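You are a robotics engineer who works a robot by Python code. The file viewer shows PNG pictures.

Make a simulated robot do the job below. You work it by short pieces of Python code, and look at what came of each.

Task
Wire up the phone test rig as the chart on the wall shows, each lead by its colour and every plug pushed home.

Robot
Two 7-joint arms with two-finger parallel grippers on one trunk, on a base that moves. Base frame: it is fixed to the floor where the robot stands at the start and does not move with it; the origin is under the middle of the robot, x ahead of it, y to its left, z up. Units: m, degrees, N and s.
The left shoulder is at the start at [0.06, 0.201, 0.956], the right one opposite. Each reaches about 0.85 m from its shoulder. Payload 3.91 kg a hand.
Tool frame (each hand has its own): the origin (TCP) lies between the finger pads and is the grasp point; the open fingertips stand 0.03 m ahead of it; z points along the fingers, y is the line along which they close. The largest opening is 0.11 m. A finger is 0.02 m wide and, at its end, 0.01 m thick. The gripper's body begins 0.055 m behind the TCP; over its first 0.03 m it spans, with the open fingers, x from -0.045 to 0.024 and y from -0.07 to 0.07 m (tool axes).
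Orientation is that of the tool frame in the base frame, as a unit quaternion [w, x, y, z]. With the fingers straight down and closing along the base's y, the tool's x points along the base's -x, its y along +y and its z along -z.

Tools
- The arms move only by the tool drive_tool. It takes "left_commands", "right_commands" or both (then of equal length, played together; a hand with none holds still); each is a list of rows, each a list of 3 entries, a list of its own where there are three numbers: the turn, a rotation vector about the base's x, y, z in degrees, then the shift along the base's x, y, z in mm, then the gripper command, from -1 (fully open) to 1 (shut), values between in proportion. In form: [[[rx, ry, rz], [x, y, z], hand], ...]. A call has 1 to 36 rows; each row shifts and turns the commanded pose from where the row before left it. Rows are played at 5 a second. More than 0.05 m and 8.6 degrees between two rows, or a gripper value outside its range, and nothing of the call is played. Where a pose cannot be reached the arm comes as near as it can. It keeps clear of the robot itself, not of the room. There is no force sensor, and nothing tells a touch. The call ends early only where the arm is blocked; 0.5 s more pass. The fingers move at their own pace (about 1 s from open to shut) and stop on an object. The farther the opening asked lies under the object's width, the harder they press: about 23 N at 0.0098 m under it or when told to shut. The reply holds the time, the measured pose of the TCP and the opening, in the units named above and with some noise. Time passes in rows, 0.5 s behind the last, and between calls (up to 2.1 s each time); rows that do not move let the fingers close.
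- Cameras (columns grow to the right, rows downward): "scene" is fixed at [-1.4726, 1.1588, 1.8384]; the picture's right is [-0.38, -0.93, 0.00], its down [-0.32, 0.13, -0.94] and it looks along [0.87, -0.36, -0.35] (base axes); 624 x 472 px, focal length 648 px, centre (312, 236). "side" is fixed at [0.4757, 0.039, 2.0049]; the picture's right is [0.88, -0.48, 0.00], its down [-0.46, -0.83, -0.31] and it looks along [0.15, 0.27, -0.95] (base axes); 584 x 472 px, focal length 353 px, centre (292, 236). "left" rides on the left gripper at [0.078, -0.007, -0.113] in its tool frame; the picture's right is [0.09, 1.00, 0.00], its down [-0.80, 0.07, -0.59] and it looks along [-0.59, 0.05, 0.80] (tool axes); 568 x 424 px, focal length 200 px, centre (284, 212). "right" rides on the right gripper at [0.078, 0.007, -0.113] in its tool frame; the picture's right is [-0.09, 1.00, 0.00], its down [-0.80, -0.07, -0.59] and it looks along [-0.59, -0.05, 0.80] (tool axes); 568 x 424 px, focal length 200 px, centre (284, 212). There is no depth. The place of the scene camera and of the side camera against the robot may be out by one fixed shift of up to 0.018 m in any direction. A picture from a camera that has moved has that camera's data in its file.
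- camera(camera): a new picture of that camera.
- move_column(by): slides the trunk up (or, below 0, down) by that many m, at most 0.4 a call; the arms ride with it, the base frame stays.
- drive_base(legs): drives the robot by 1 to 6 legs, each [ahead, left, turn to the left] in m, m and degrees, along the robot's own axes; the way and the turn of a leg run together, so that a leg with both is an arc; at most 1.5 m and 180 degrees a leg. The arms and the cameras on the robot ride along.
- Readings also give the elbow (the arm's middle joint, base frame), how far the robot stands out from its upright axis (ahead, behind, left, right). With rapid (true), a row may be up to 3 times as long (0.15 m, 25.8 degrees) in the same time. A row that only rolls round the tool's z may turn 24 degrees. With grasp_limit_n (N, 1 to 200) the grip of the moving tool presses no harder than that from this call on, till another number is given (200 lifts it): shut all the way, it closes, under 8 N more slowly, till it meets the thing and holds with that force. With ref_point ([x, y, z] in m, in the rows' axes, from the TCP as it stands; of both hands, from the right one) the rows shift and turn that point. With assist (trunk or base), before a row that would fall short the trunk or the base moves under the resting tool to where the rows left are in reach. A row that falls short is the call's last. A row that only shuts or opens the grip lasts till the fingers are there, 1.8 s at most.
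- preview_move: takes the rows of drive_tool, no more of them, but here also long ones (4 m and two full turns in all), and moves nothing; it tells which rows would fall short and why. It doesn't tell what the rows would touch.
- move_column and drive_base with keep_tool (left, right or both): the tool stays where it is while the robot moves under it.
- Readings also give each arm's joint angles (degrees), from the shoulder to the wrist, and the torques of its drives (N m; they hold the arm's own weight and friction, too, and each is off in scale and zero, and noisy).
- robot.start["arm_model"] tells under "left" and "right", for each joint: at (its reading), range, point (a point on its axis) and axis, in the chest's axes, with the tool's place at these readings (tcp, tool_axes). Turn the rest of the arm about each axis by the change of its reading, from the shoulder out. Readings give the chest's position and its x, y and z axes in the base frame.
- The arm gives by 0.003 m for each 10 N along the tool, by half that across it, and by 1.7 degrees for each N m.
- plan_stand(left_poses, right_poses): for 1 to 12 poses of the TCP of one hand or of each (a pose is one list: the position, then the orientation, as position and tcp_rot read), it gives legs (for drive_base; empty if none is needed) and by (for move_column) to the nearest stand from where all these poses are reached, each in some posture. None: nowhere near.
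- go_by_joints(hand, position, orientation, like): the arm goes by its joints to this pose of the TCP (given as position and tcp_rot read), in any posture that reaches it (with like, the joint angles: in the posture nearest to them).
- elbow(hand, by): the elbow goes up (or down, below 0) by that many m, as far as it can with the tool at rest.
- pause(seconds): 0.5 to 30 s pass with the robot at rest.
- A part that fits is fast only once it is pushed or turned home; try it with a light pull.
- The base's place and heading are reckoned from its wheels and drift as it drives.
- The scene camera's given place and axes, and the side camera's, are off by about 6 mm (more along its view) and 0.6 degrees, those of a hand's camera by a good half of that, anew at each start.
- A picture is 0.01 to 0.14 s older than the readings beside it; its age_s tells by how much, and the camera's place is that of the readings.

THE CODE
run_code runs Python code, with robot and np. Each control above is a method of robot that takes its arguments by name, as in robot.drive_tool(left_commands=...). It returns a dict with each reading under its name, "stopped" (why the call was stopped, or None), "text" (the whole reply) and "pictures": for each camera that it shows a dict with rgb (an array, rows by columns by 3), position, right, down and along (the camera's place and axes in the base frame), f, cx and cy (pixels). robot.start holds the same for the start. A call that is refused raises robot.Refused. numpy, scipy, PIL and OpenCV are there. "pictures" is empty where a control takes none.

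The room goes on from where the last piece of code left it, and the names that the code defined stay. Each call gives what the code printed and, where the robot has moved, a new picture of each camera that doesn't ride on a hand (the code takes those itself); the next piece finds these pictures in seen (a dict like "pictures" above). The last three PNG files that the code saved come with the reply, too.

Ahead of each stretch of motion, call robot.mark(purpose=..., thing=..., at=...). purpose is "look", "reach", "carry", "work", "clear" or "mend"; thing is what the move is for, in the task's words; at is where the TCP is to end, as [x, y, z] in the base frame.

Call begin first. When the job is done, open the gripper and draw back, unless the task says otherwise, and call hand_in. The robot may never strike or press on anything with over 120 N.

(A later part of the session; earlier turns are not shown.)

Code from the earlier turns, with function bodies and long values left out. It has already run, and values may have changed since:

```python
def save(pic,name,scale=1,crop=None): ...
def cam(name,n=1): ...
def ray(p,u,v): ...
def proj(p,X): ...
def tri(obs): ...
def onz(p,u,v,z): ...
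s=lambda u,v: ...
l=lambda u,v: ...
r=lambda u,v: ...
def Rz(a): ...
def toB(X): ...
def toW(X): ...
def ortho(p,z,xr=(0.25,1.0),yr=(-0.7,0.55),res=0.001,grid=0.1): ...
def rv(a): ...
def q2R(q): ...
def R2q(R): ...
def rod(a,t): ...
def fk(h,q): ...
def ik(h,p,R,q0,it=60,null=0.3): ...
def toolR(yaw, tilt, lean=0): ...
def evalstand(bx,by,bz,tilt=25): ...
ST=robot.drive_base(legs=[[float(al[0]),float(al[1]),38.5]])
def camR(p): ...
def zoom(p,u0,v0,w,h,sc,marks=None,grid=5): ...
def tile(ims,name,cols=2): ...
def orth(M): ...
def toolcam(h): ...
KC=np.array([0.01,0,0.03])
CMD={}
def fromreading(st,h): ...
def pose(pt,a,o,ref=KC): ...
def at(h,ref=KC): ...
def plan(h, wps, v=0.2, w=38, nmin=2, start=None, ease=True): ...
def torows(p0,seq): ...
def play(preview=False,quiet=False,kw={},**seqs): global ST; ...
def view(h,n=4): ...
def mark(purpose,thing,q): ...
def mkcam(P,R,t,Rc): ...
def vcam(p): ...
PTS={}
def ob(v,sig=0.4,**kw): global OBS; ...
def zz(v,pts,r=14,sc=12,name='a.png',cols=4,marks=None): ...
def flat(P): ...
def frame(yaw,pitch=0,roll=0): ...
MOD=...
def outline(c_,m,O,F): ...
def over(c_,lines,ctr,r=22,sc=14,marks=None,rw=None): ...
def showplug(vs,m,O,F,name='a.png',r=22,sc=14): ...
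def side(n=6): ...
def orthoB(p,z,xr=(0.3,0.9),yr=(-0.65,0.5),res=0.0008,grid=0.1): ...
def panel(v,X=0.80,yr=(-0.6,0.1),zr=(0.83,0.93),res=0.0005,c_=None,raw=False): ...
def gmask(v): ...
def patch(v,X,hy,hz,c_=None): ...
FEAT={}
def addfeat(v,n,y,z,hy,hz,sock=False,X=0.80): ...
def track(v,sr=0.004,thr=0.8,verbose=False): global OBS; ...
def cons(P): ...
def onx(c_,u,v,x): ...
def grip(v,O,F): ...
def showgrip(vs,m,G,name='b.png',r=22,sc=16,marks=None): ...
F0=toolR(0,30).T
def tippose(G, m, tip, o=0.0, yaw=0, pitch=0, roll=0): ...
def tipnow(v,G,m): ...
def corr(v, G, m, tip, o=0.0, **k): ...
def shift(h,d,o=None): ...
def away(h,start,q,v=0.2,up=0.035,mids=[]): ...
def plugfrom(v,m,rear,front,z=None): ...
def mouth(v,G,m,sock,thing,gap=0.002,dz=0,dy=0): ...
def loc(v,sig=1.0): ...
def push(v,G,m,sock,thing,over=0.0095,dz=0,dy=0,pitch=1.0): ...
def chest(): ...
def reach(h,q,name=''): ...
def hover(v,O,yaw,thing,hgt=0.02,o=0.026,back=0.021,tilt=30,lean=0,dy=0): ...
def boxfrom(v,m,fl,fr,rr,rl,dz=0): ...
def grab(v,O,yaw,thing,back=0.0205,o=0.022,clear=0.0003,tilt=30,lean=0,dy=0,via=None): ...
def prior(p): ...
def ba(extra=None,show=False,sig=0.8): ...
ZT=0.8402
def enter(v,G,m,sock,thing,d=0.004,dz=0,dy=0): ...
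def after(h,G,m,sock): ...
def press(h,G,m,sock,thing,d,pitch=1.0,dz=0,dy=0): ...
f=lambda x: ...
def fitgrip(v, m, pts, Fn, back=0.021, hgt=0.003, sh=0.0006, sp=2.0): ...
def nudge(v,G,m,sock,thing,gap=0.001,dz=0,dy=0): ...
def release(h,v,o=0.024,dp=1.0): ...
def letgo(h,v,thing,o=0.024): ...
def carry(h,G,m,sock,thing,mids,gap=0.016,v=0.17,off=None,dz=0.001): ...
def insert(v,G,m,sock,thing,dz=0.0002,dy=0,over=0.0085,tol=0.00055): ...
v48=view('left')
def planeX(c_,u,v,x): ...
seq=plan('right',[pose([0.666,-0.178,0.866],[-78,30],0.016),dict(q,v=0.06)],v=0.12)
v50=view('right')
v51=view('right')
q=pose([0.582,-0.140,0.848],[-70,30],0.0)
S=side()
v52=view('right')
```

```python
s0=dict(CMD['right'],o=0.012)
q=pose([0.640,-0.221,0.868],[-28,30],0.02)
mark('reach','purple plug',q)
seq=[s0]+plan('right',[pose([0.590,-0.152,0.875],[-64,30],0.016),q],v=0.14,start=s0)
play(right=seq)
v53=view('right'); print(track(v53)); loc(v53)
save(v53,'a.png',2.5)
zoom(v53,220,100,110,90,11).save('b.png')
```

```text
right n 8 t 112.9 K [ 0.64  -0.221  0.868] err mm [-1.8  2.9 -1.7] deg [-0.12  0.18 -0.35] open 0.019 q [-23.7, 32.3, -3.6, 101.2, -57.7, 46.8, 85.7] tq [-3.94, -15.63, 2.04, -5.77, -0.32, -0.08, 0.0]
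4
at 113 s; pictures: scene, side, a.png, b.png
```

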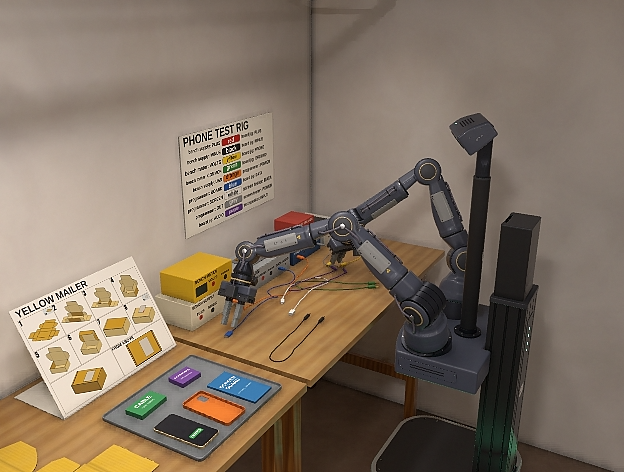

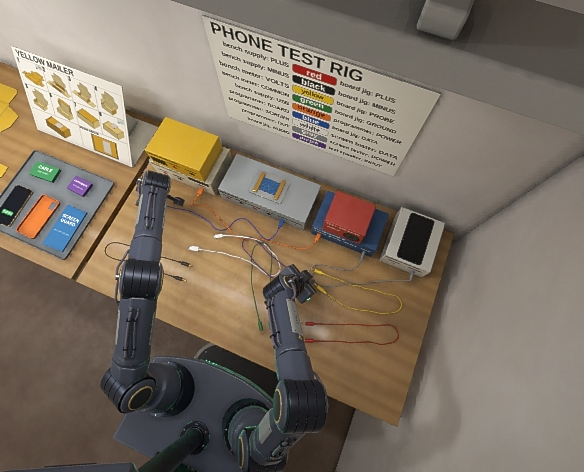

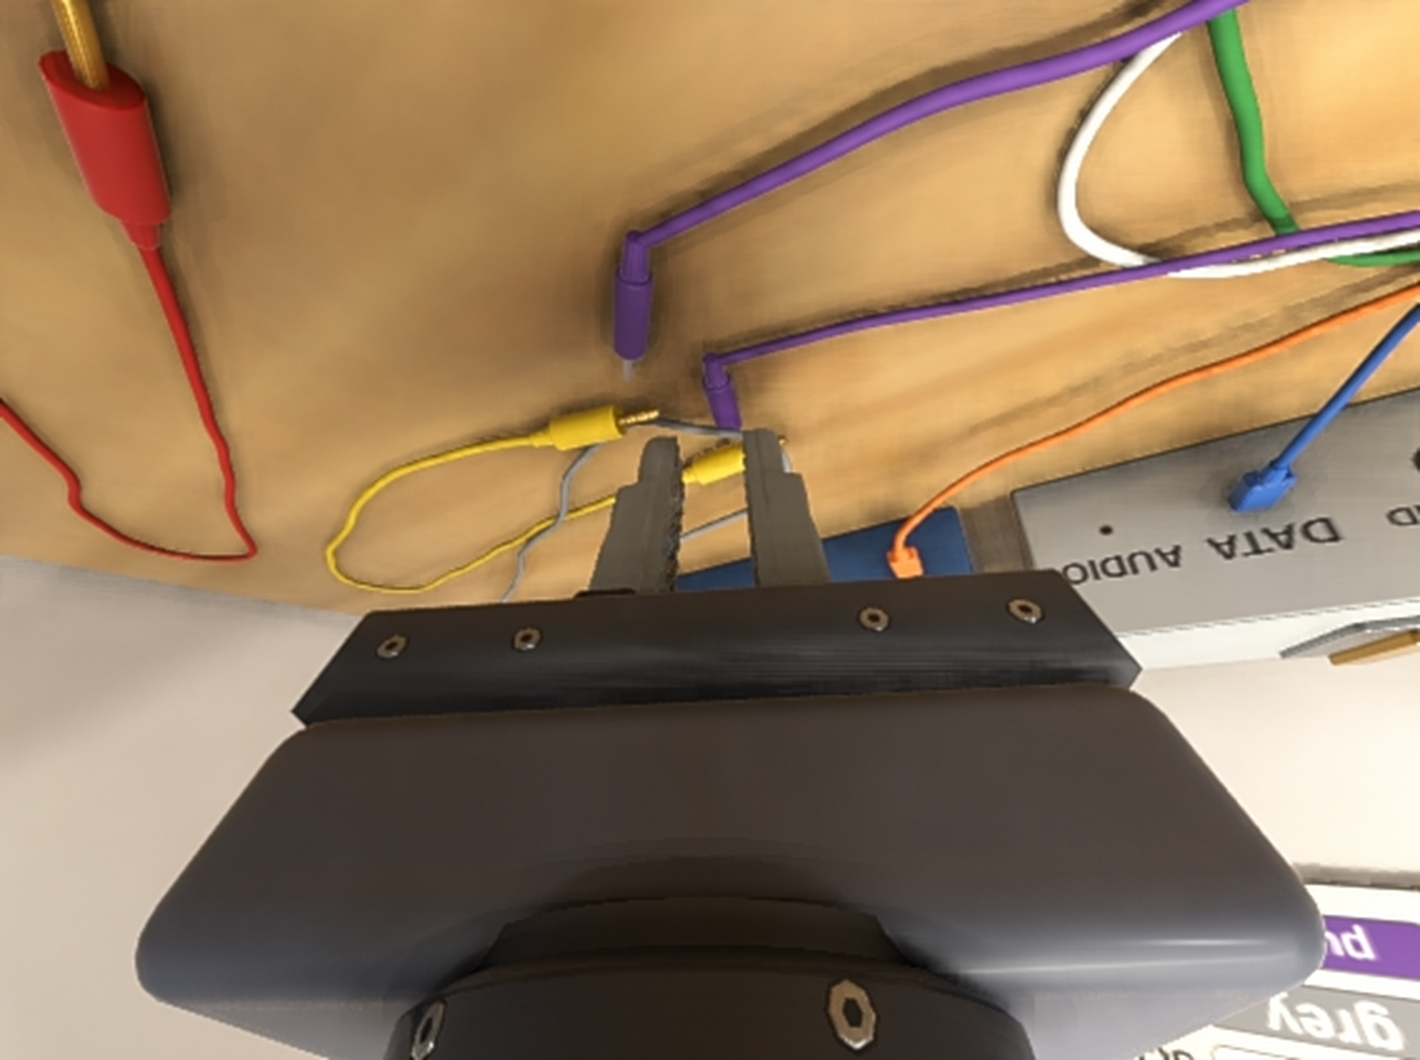

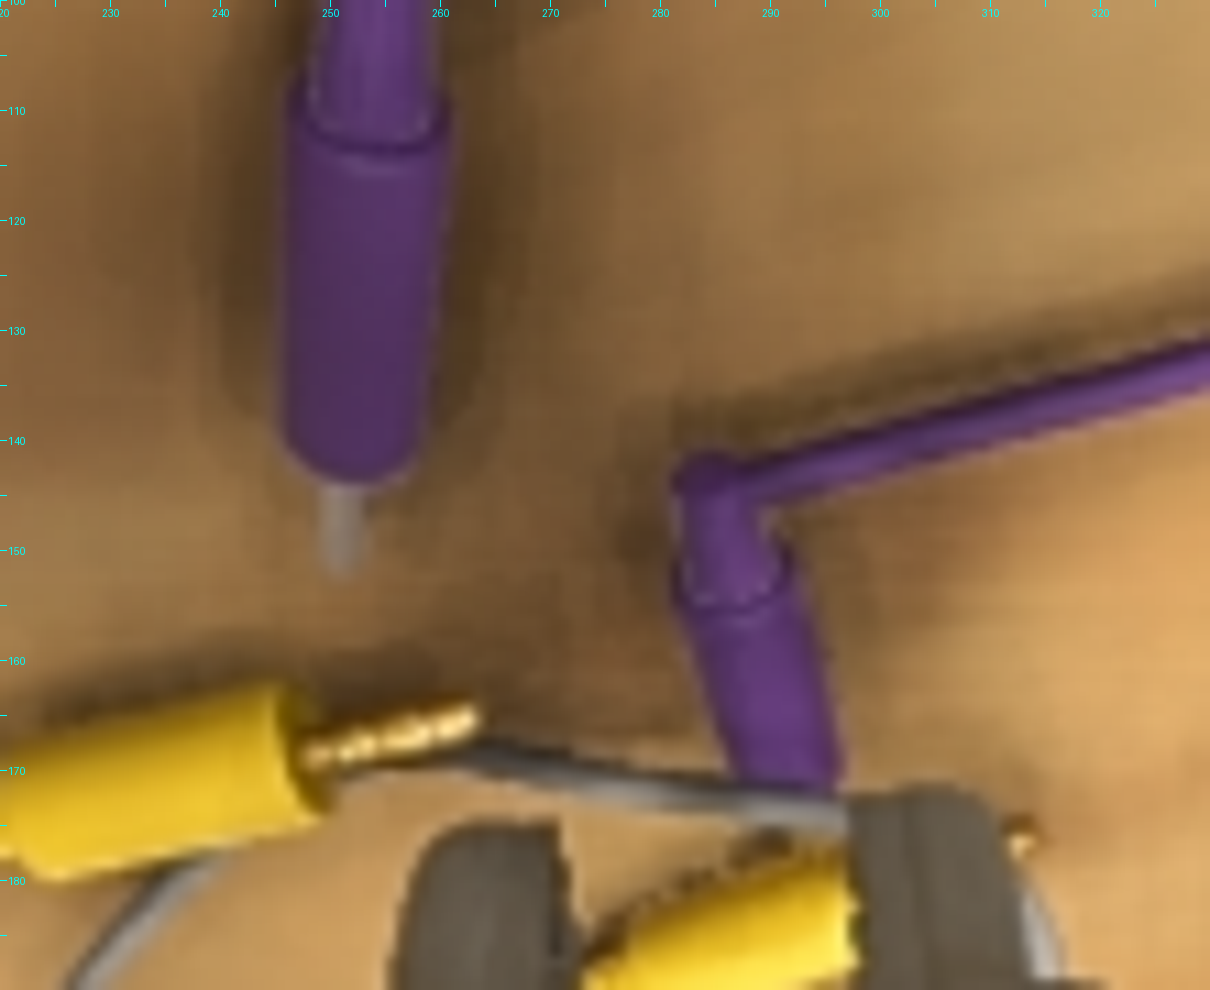

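```python
c=vcam(v53)
for r_ in (0.004,0.0045):
    z=ZT+r_
    print(r_,'width a',np.linalg.norm(onz(c,245.8,120,z)-onz(c,260.5,120.5,z)).round(4),'rear',onz(c,253.7,110.5,z),'front',onz(c,251.7,139,z),'tip',onz(c,251,151.5,z),'tail',onz(c,254.2,95.5,z))
MOD['audio']={'kind':'cyl','parts':[(-0.026,0,0.004,0.004),(0,0.014,0.00175,0.00175),(-0.036,-0.026,0.0022,0.003)],'L':0.026,'tip':0.014,'r':0.004}
Oa,Fa,ya=plugfrom(v53,'audio',(253.7,110.5),(251.7,139))
Ob,Fb,yb=plugfrom(v53,'audio',(286.5,152.5),(291.7,170.5))
ims=[over(c,outline(c,'audio',O,F),proj(c,O-F[:,0]*0.012),34,9) for O,F in ((Oa,Fa),(Ob,Fb))]
tile(ims,'a.png',2)
```

```text
0.004 width a 0.0098 rear [ 0.5954 -0.2136  0.8442] front [ 0.6132 -0.2309  0.8442] tip [ 0.6233 -0.2404  0.8442] tail [ 0.5878 -0.2067  0.8442]
0.0045 width a 0.0097 rear [ 0.5951 -0.2134  0.8447] front [ 0.6128 -0.2305  0.8447] tip [ 0.6228 -0.24    0.8447] tail [ 0.5875 -0.2065  0.8447]
len 0.0248 yaw -44.0 O [ 0.6137 -0.2313  0.8442]
len 0.0257 yaw -21.1 O [ 0.665  -0.2267  0.8442]
at 113 s; pictures: a.png
```

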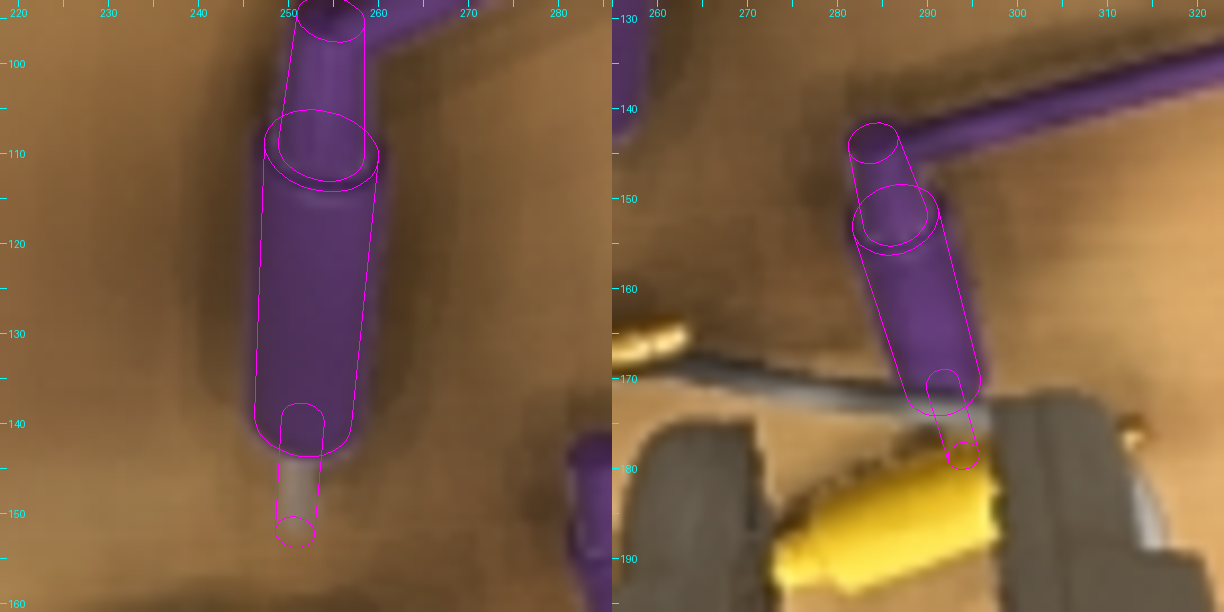

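```python
MOD['audio']={'kind':'cyl','parts':[(-0.025,0,0.0045,0.0045),(0,0.012,0.00175,0.00175),(-0.035,-0.025,0.0024,0.0032)],'L':0.025,'tip':0.012,'r':0.0045}
Ob,Fb,yb=plugfrom(v53,'audio',(286.5,152.5),(291.7,170.3))
v54=grab(v53,Ob,yb,'purple plug',back=0.0212,o=0.018)
G=(KC+F0@[0.0212,0,0.0043],F0)
showgrip([v54],'audio',G,r=26,sc=16); save(v54,'a.png',2)
```

```text
len 0.0252 yaw -20.9 O [ 0.6639 -0.2262  0.8447]
right n 5 t 114.8 K [ 0.646  -0.2205  0.8423] err mm [0.1 0.9 0.3] deg [-0.24  0.12 -0.03] open 0.009 q [-21.1, 33.9, -3.8, 102.9, -60.9, 39.8, 81.6] tq [-3.03, -15.09, 1.84, -5.13, -0.11, -0.01, -0.08]
K [ 0.6451 -0.2192  0.8418]
at 115 s; pictures: scene, side, b.png, a.png
```

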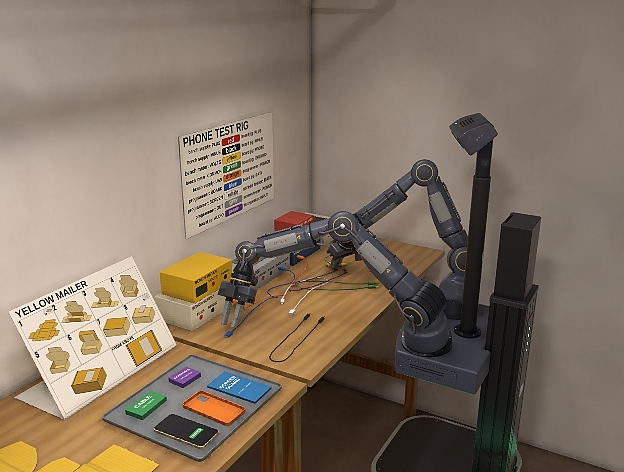

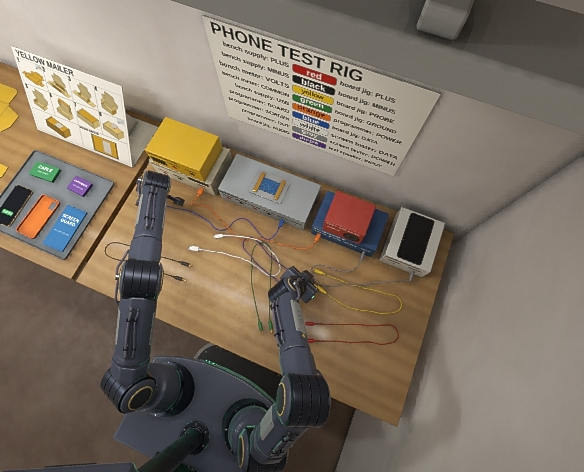

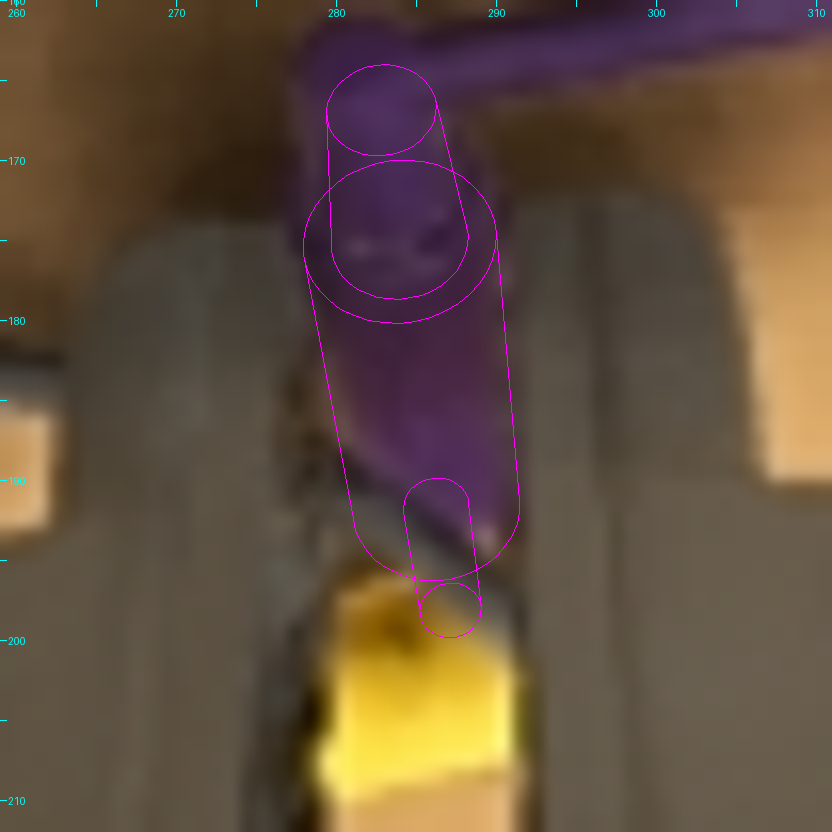

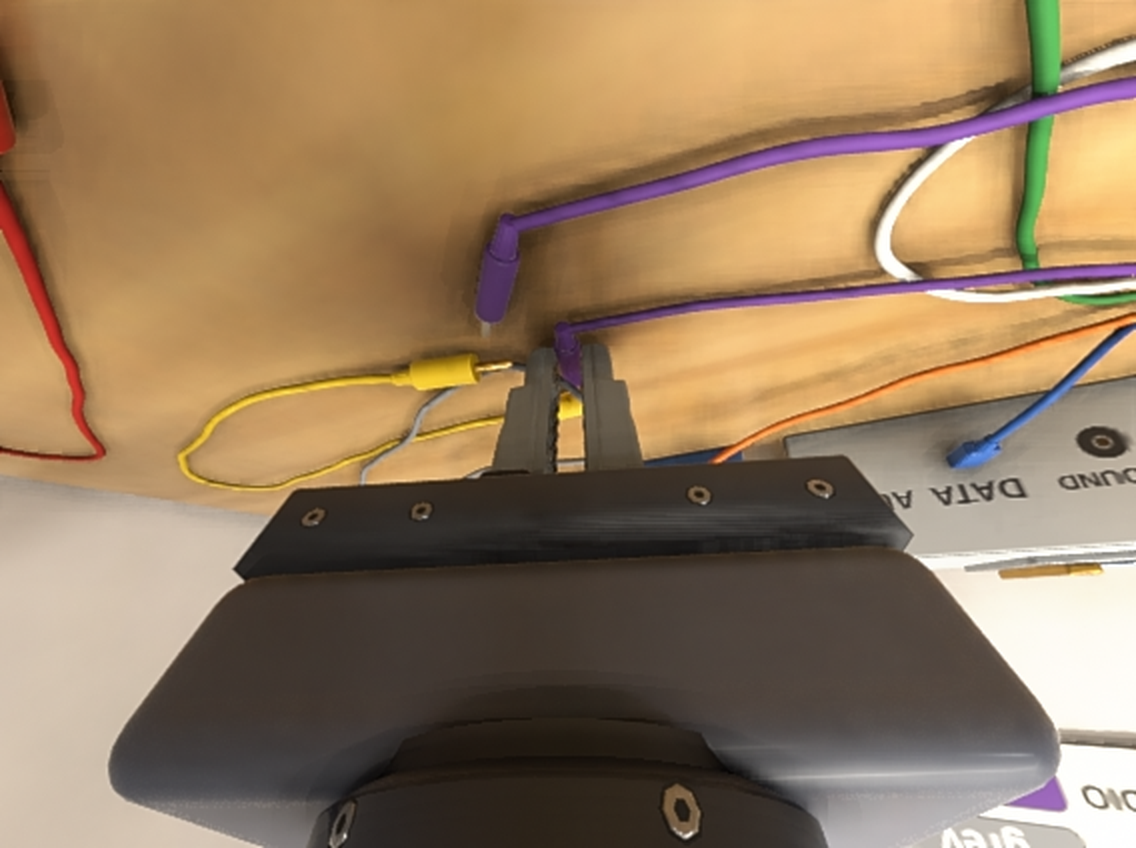

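```python
G=(KC+F0@[0.020,0,0.003],F0)
mids=[dict(pose([0.631,-0.208,0.850],[-20,30],0),v=0.06),dict(pose([0.635,-0.185,0.885],[-15,30],0),v=0.12),pose([0.70,-0.135,0.905],[-4,30],0)]
v55=carry('right',G,'audio','j_AUDIO','purple plug',mids,off=[-0.001,0.0015,-0.0008])
```

```text
every row is in reach
right n 11 t 117.4 K [ 0.7552 -0.1114  0.869 ] err mm [-1.2 -0.6 -0.7] deg [-0.01  0.2  -0.22] open 0.0087 q [-18.3, 49.9, 7.2, 72.1, -49.3, 46.2, 48.4] tq [-4.78, -23.11, 3.12, -6.13, -0.24, -0.41, -0.07]
feats 22 tip-socket mm [-16.86  -1.82   0.8 ] ang [-0.2  -0.17 -0.02]
at 118 s; pictures: scene, side, b.png, a.png
```

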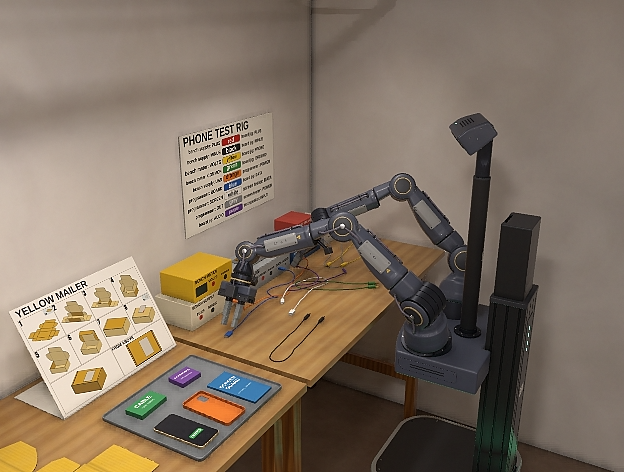

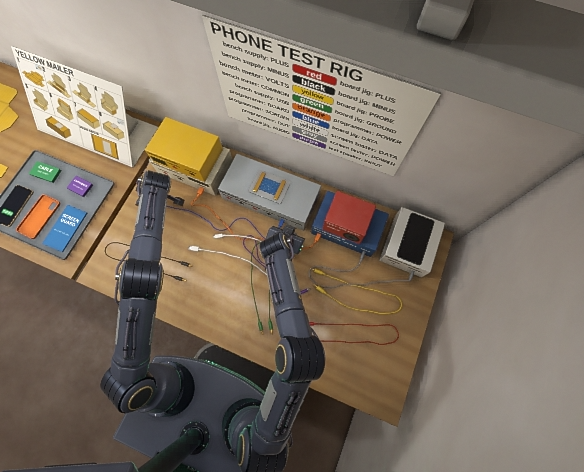

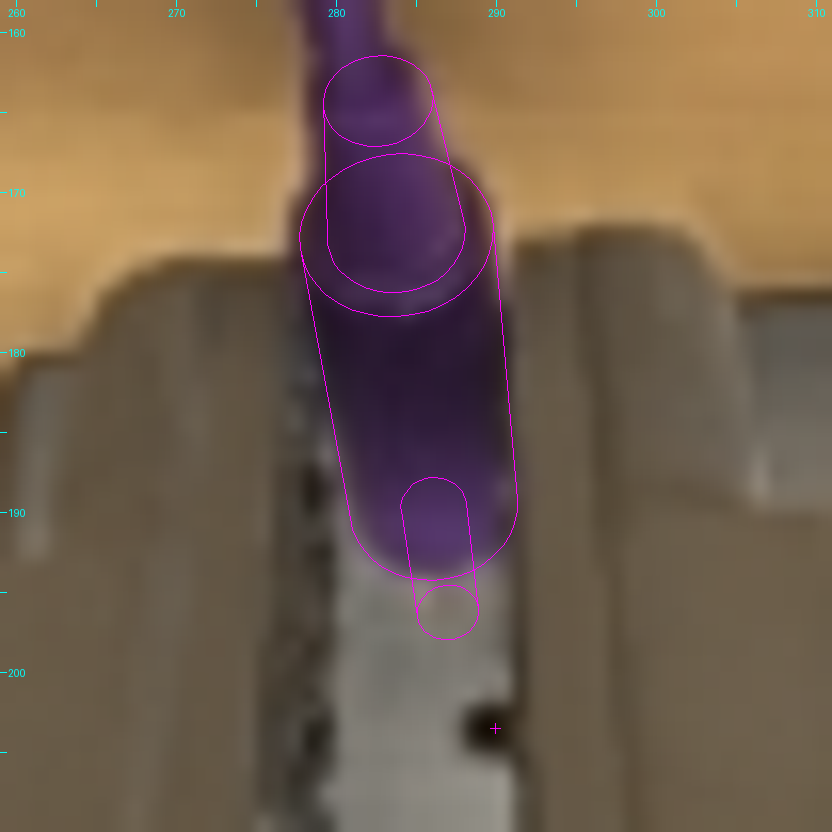

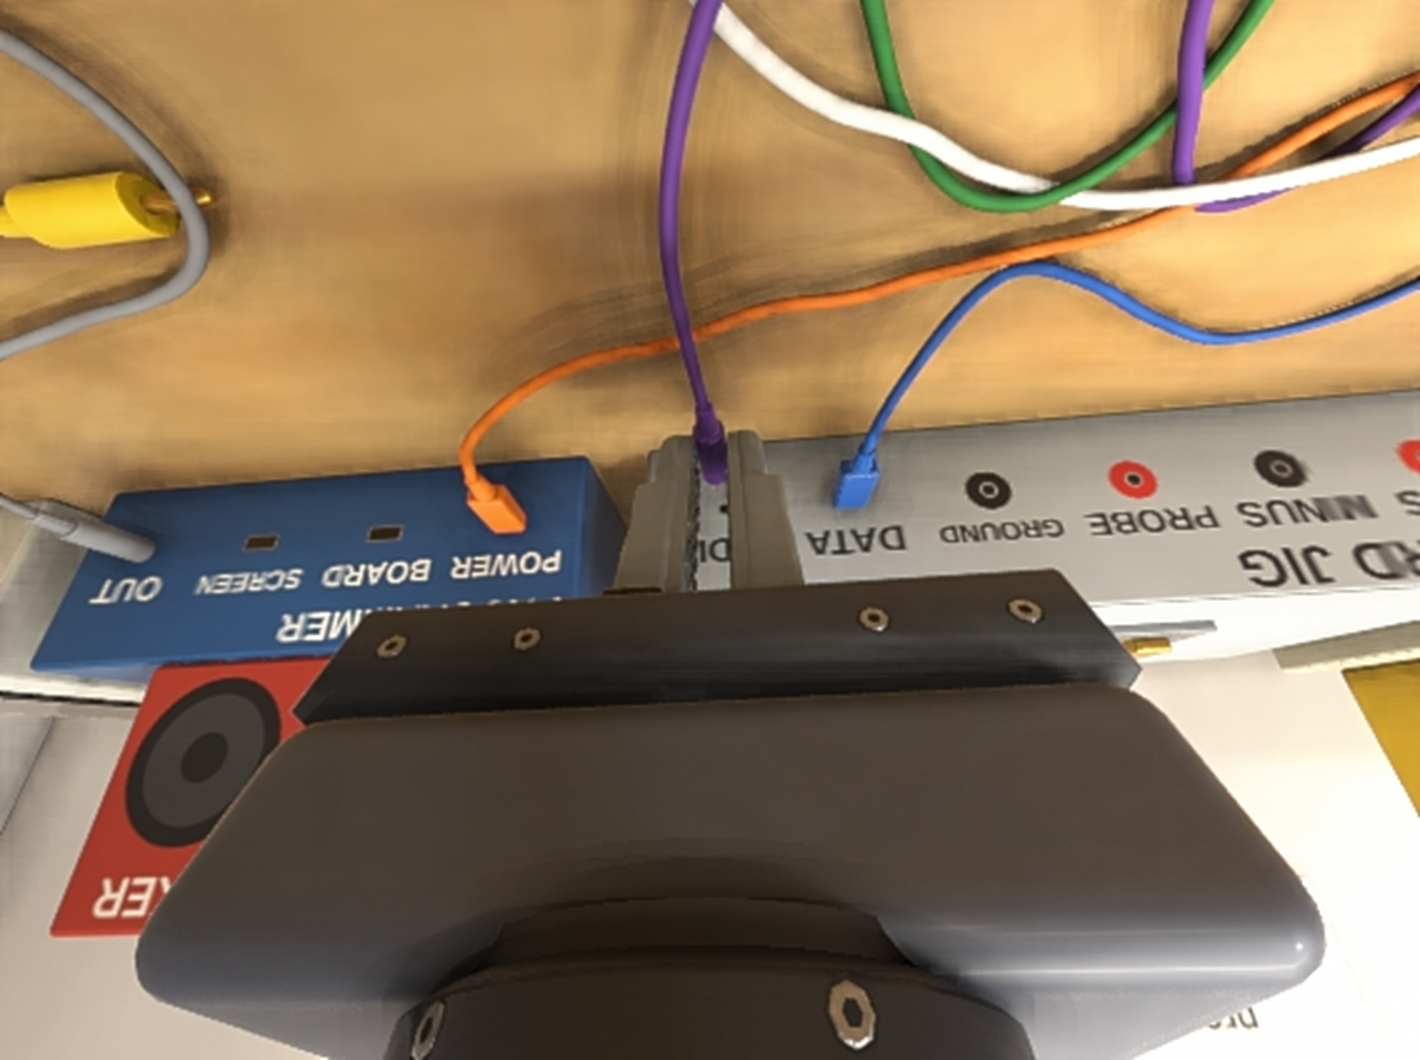

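```python
G=(KC+F0@[0.020,-0.0002,0.0031],F0)
v56=insert(v55,G,'audio','j_AUDIO','purple plug')
save(v56,'a.png',2)
```

```text
right n 3 t 118.6 K [ 0.769  -0.1094  0.8683] err mm [-0.5 -0.2 -1.1] deg [-0.13  0.36 -0.03] open 0.0087 q [-18.0, 52.1, 7.7, 67.9, -48.5, 47.6, 46.3] tq [-4.69, -23.01, 3.3, -6.53, -0.14, -0.37, -0.09]
feats 22 tip-socket mm [-3.06  0.53  0.41] ang [-0.19 -0.28 -0.08]
right n 6 t 120.0 K [ 0.7926 -0.1099  0.8677] err mm [-8.  -0.3  1.1] deg [-0.41  1.48 -0.26] open 0.0092 q [-17.4, 55.1, 8.3, 62.3, -47.4, 49.7, 43.3] tq [-4.32, -25.18, 2.0, -10.29, -1.36, -2.79, 0.03]
feats 20 rms 0.06 tip-socket mm [12.76  0.35  0.37] ang [-0.32 -0.5  -0.34] give mm [-8.9  0.9  0.2]
at 120 s; pictures: scene, side, b.png, a.png
```

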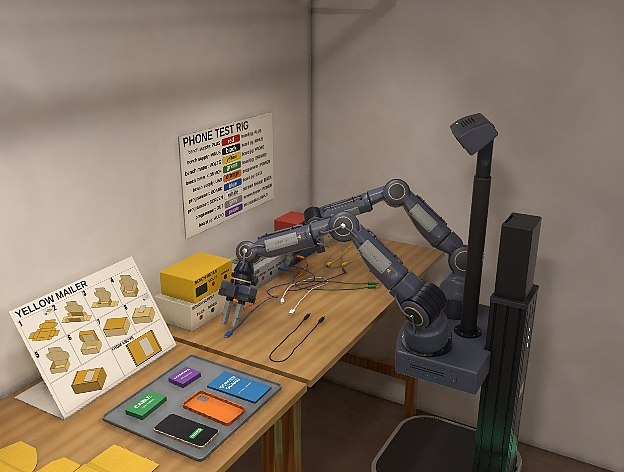

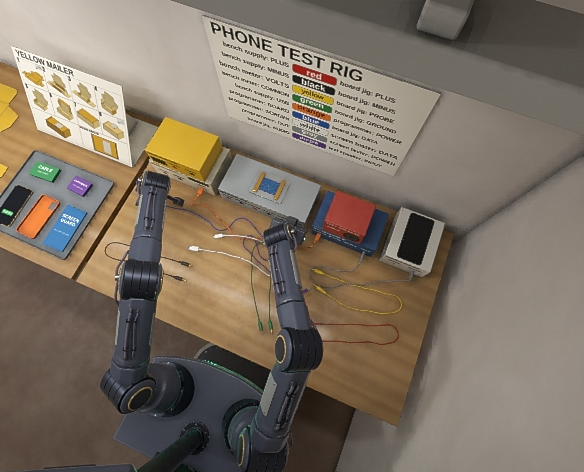

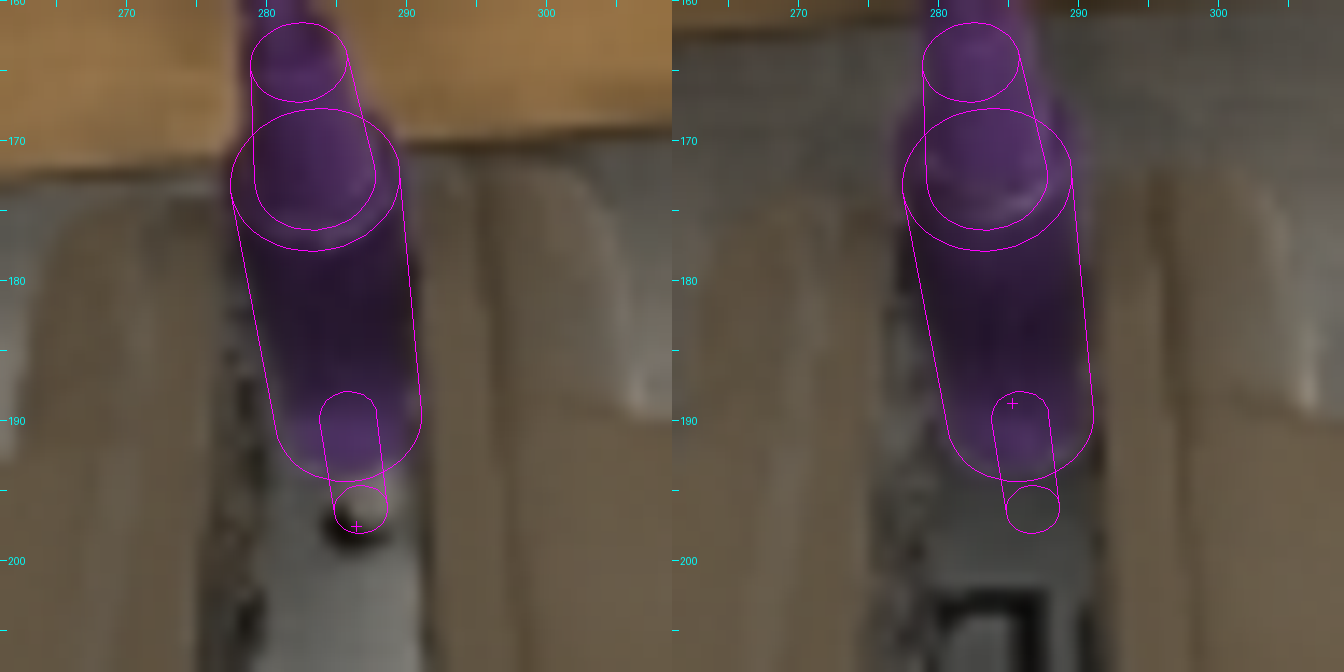

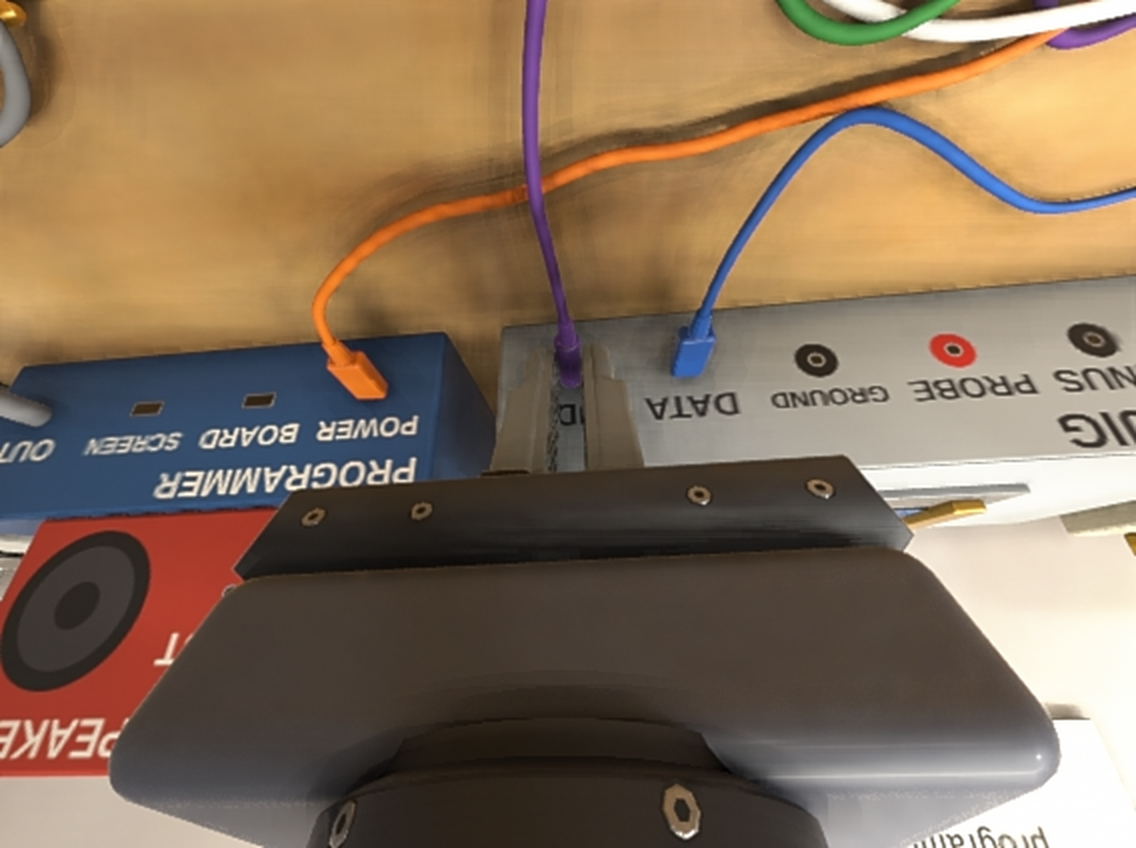

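```python
def reach2(h,q,d=(0,0,0),q0=None):
    c0,Cx=chest(); c0=c0+np.array(d); q0=np.array(ST[h+'_joint angles']) if q0 is None else q0; s0=CMD[h]
    for a in np.linspace(0.15,1,7):
        p=s0['p']+(q['p']-s0['p'])*a; R=toolR(*(s0['a']+(q['a']-s0['a'])*a)); q0,err,mg,pts=ik(h,Cx.T@(p-c0),Cx.T@R,q0,it=10 if a<1 else 50)
    return err,mg,q0
T={'BOARD':pose([0.7915,-0.2503,0.867],[0,31],0),'BOARD38':pose([0.7915,-0.2503,0.867],[0,39],0),'s_PLUS':pose([0.7915,0.398,0.865],[0,31],0),'VOLTS':pose([0.7915,0.335,0.955],[0,31],0)}
print(chest()[0])
for d in [(0,0,0),(0,-0.03,0),(0,-0.045,0),(0.015,-0.03,0),(0.02,0,0),(0.03,0,0),(0,0,-0.05),(0,0,0.05),(0,0,0.1)]:
    print(d,[(n,)+tuple(np.round([e[0],e[1],e[2][3]],3)) for n,q in T.items() for e in [reach2('left',q,d)]])
```

```text
[ 0.1011 -0.081   0.9585]
(0, 0, 0) [('BOARD', np.float64(0.0), np.float64(6.434), np.float64(8.434)), ('BOARD38', np.float64(0.0), np.float64(30.988), np.float64(32.988)), ('s_PLUS', np.float64(0.0), np.float64(43.427), np.float64(45.427)), ('VOLTS', np.float64(0.0), np.float64(44.272), np.float64(46.272))]
(0, -0.03, 0) [('BOARD', np.float64(0.0), np.float64(25.357), np.float64(27.357)), ('BOARD38', np.float64(0.0), np.float64(40.465), np.float64(42.465)), ('s_PLUS', np.float64(0.0), np.float64(36.276), np.float64(38.276)), ('VOLTS', np.float64(0.0), np.float64(38.839), np.float64(40.839))]
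(0, -0.045, 0) [('BOARD', np.float64(0.0), np.float64(30.773), np.float64(32.773)), ('BOARD38', np.float64(0.0), np.float64(44.343), np.float64(46.343)), ('s_PLUS', np.float64(0.0), np.float64(31.917), np.float64(33.917)), ('VOLTS', np.float64(0.0), np.float64(35.589), np.float64(37.589))]
(0.015, -0.03, 0) [('BOARD', np.float64(0.0), np.float64(33.366), np.float64(35.366)), ('BOARD38', np.float64(0.0), np.float64(46.016), np.float64(48.016)), ('s_PLUS', np.float64(0.0), np.float64(42.574), np.float64(44.574)), ('VOLTS', np.float64(0.0), np.float64(44.855), np.float64(46.855))]
(0.02, 0, 0) [('BOARD', np.float64(0.0), np.float64(24.773), np.float64(26.773)), ('BOARD38', np.float64(0.0), np.float64(39.619), np.float64(41.619)), ('s_PLUS', np.float64(0.0), np.float64(50.746), np.float64(52.746)), ('VOLTS', np.float64(0.0), np.float64(51.504), np.float64(53.504))]
(0.03, 0, 0) [('BOARD', np.float64(0.0), np.float64(30.221), np.float64(32.221)), ('BOARD38', np.float64(0.0), np.float64(43.3), np.float64(45.3)), ('s_PLUS', np.float64(0.0), np.float64(54.045), np.float64(56.045)), ('VOLTS', np.float64(0.0), np.float64(54.773), np.float64(56.773))]
(0, 0, -0.05) [('BOARD', np.float64(0.134), np.float64(0.0), np.float64(2.0)), ('BOARD38', np.float64(0.0), np.float64(24.147), np.float64(26.147)), ('s_PLUS', np.float64(0.0), np.float64(37.814), np.float64(39.814)), ('VOLTS', np.float64(0.0), np.float64(34.851), np.float64(36.851))]
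(0, 0, 0.05) [('BOARD', np.float64(0.0), np.float64(16.977), np.float64(18.977)), ('BOARD38', np.float64(0.0), np.float64(34.527), np.float64(36.527)), ('s_PLUS', np.float64(0.0), np.float64(46.761), np.float64(48.761)), ('VOLTS', np.float64(0.0), np.float64(50.702), np.float64(52.702))]
(0, 0, 0.1) [('BOARD', np.float64(0.0), np.float64(20.215), np.float64(22.215)), ('BOARD38', np.float64(0.0), np.float64(32.623), np.float64(37.622)), ('s_PLUS', np.float64(0.0), np.float64(48.188), np.float64(50.188)), ('VOLTS', np.float64(0.0), np.float64(55.017), np.float64(57.017))]
at 120 s; pictures: none, as the robot has not moved
```

```python
park=pose([0.58,-0.42,0.95],[-30,30],0.022)
for tilt in (34,38,40):
    Ls=[pose([0.69,0.396,0.842],[96,tilt],0.024),pose([0.68,0.33,0.93],[60,tilt],0),pose([0.68,0.0,0.95],[0,tilt],0),pose([0.755,-0.25,0.867],[0,tilt],0),pose([0.7925,-0.25,0.867],[0,tilt+1],0)]
    Rs=[pose([0.74,-0.11,0.92],[0,30],0.022),park,park,park,park]
    print(tilt,robot.preview_move(left_commands=torows(CMD['left'],Ls),right_commands=torows(CMD['right'],Rs))['text'])
```

```text
34 every row is in reach
38 every row is in reach
40 every row is in reach
at 120 s; pictures: scene, side
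```

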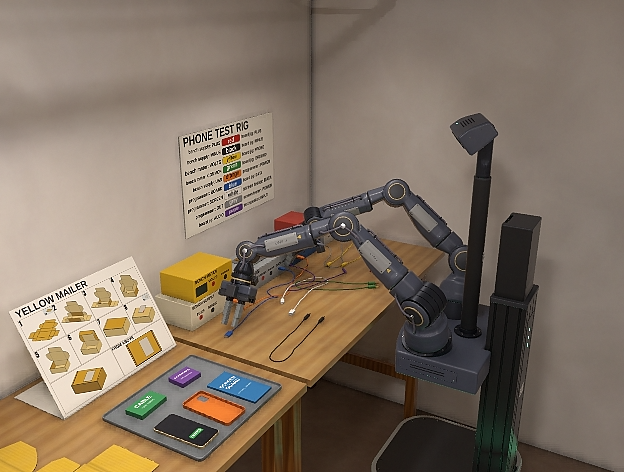

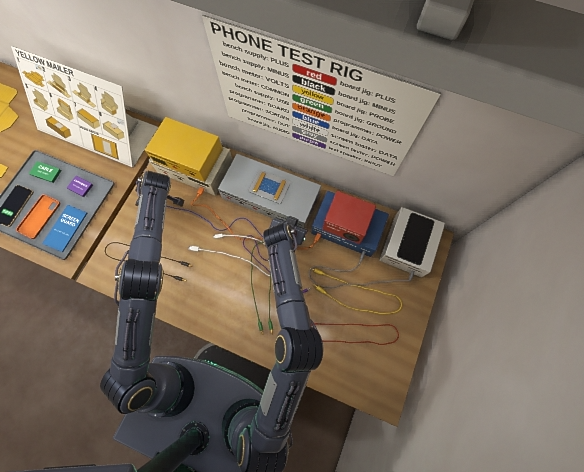

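```python
_play=play
ALSO={}
def play(preview=False,quiet=False,kw={},**seqs):
    if not preview:
        for h in list(ALSO):
            if h not in seqs: seqs[h]=ALSO.pop(h)
    return _play(preview=preview,quiet=quiet,kw=kw,**seqs)
def Ft(t): return toolR(0,t).T@frame(0)
print(Ft(30).round(3))
FEAT['j_AUDIO']['on']=False
O,F,yaw=boxfrom(v48,'usba',(275.6,169.3),(291.8,169.7),(291.6,151.7),(273.5,151.5))
showplug([v48],'usba',O,F,name='c.png')
v57=letgo('right',v56,'purple plug',o=0.022)
G=(KC+F0@[0.020,-0.0002,0.0031],F0)
c=vcam(v57); over(c,outline(c,'audio',PTS['j_AUDIO'],frame(0)),proj(c,PTS['j_AUDIO']-[0.01,0,0]),26,16).save('b.png')
```

```text
[[-0.866  0.    -0.5  ]
 [ 0.     1.     0.   ]
 [ 0.5    0.    -0.866]]
L 0.0245 w 0.015 0.0148 yaw 96.7 [0.6882 0.4158 0.8439]
at 121 s; pictures: scene, side, c.png, b.png
```

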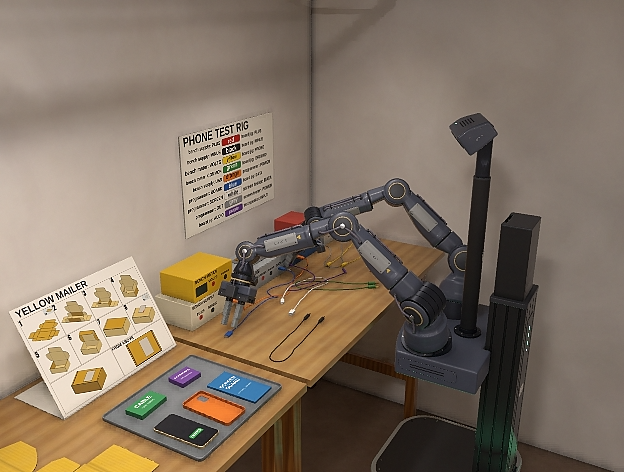

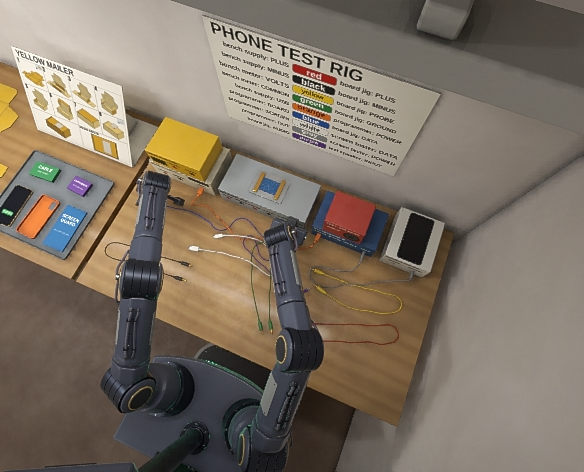

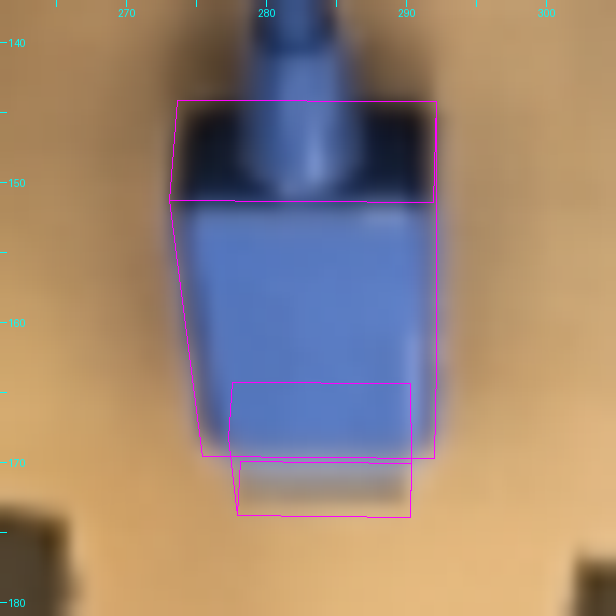

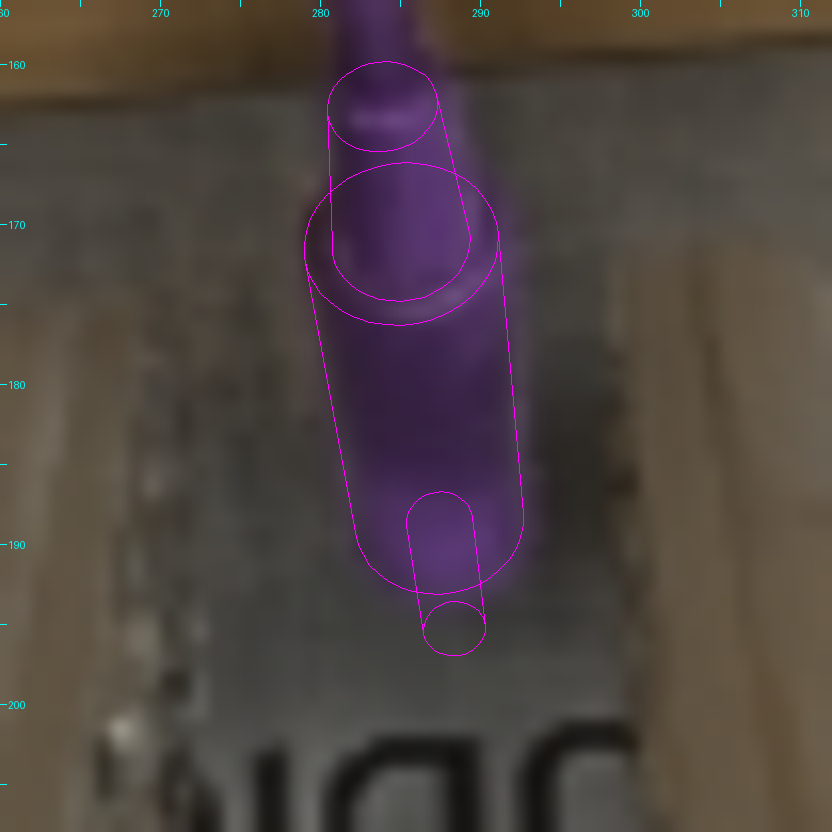

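```python
park=pose([0.57,-0.43,0.93],[-30,30],0.022)
ALSO['right']=away('right',CMD['right'],park,v=0.22,up=0.04,mids=[pose([0.68,-0.22,0.94],[-12,30],0.022)])
v58=grab(v48,O,yaw,'blue USB-A plug',back=0.020,o=0.028,tilt=38,clear=0.0)
F38=Ft(38)
G=(KC+F38@[0.020,0,0.0034],F38)
showgrip([v58],'usba',G,r=26,sc=16); save(v58,'a.png',2)
```

```text
left n 13 t 124.7 K [0.6904 0.3977 0.8401] err mm [-0.4 -1.   0.5] deg [-0.02  0.27  0.07] open 0.0152 q [-13.1, 61.4, -58.3, 58.6, -8.8, 60.9, 83.7] tq [-6.24, -16.17, -3.56, -5.79, -0.77, -0.19, 0.08]
right n 13 t 124.7 K [ 0.57 -0.43  0.93] err mm [ 0.5  0.8 -0.3] deg [ 0.22  0.03 -0.16] open 0.0217 q [-1.2, 5.5, -6.4, 110.1, -46.6, 41.5, 50.1] tq [-2.53, -9.66, 2.92, -6.01, -0.25, -0.42, -0.02]
K [0.6908 0.396  0.8399]
at 125 s; pictures: scene, side, b.png, a.png
```

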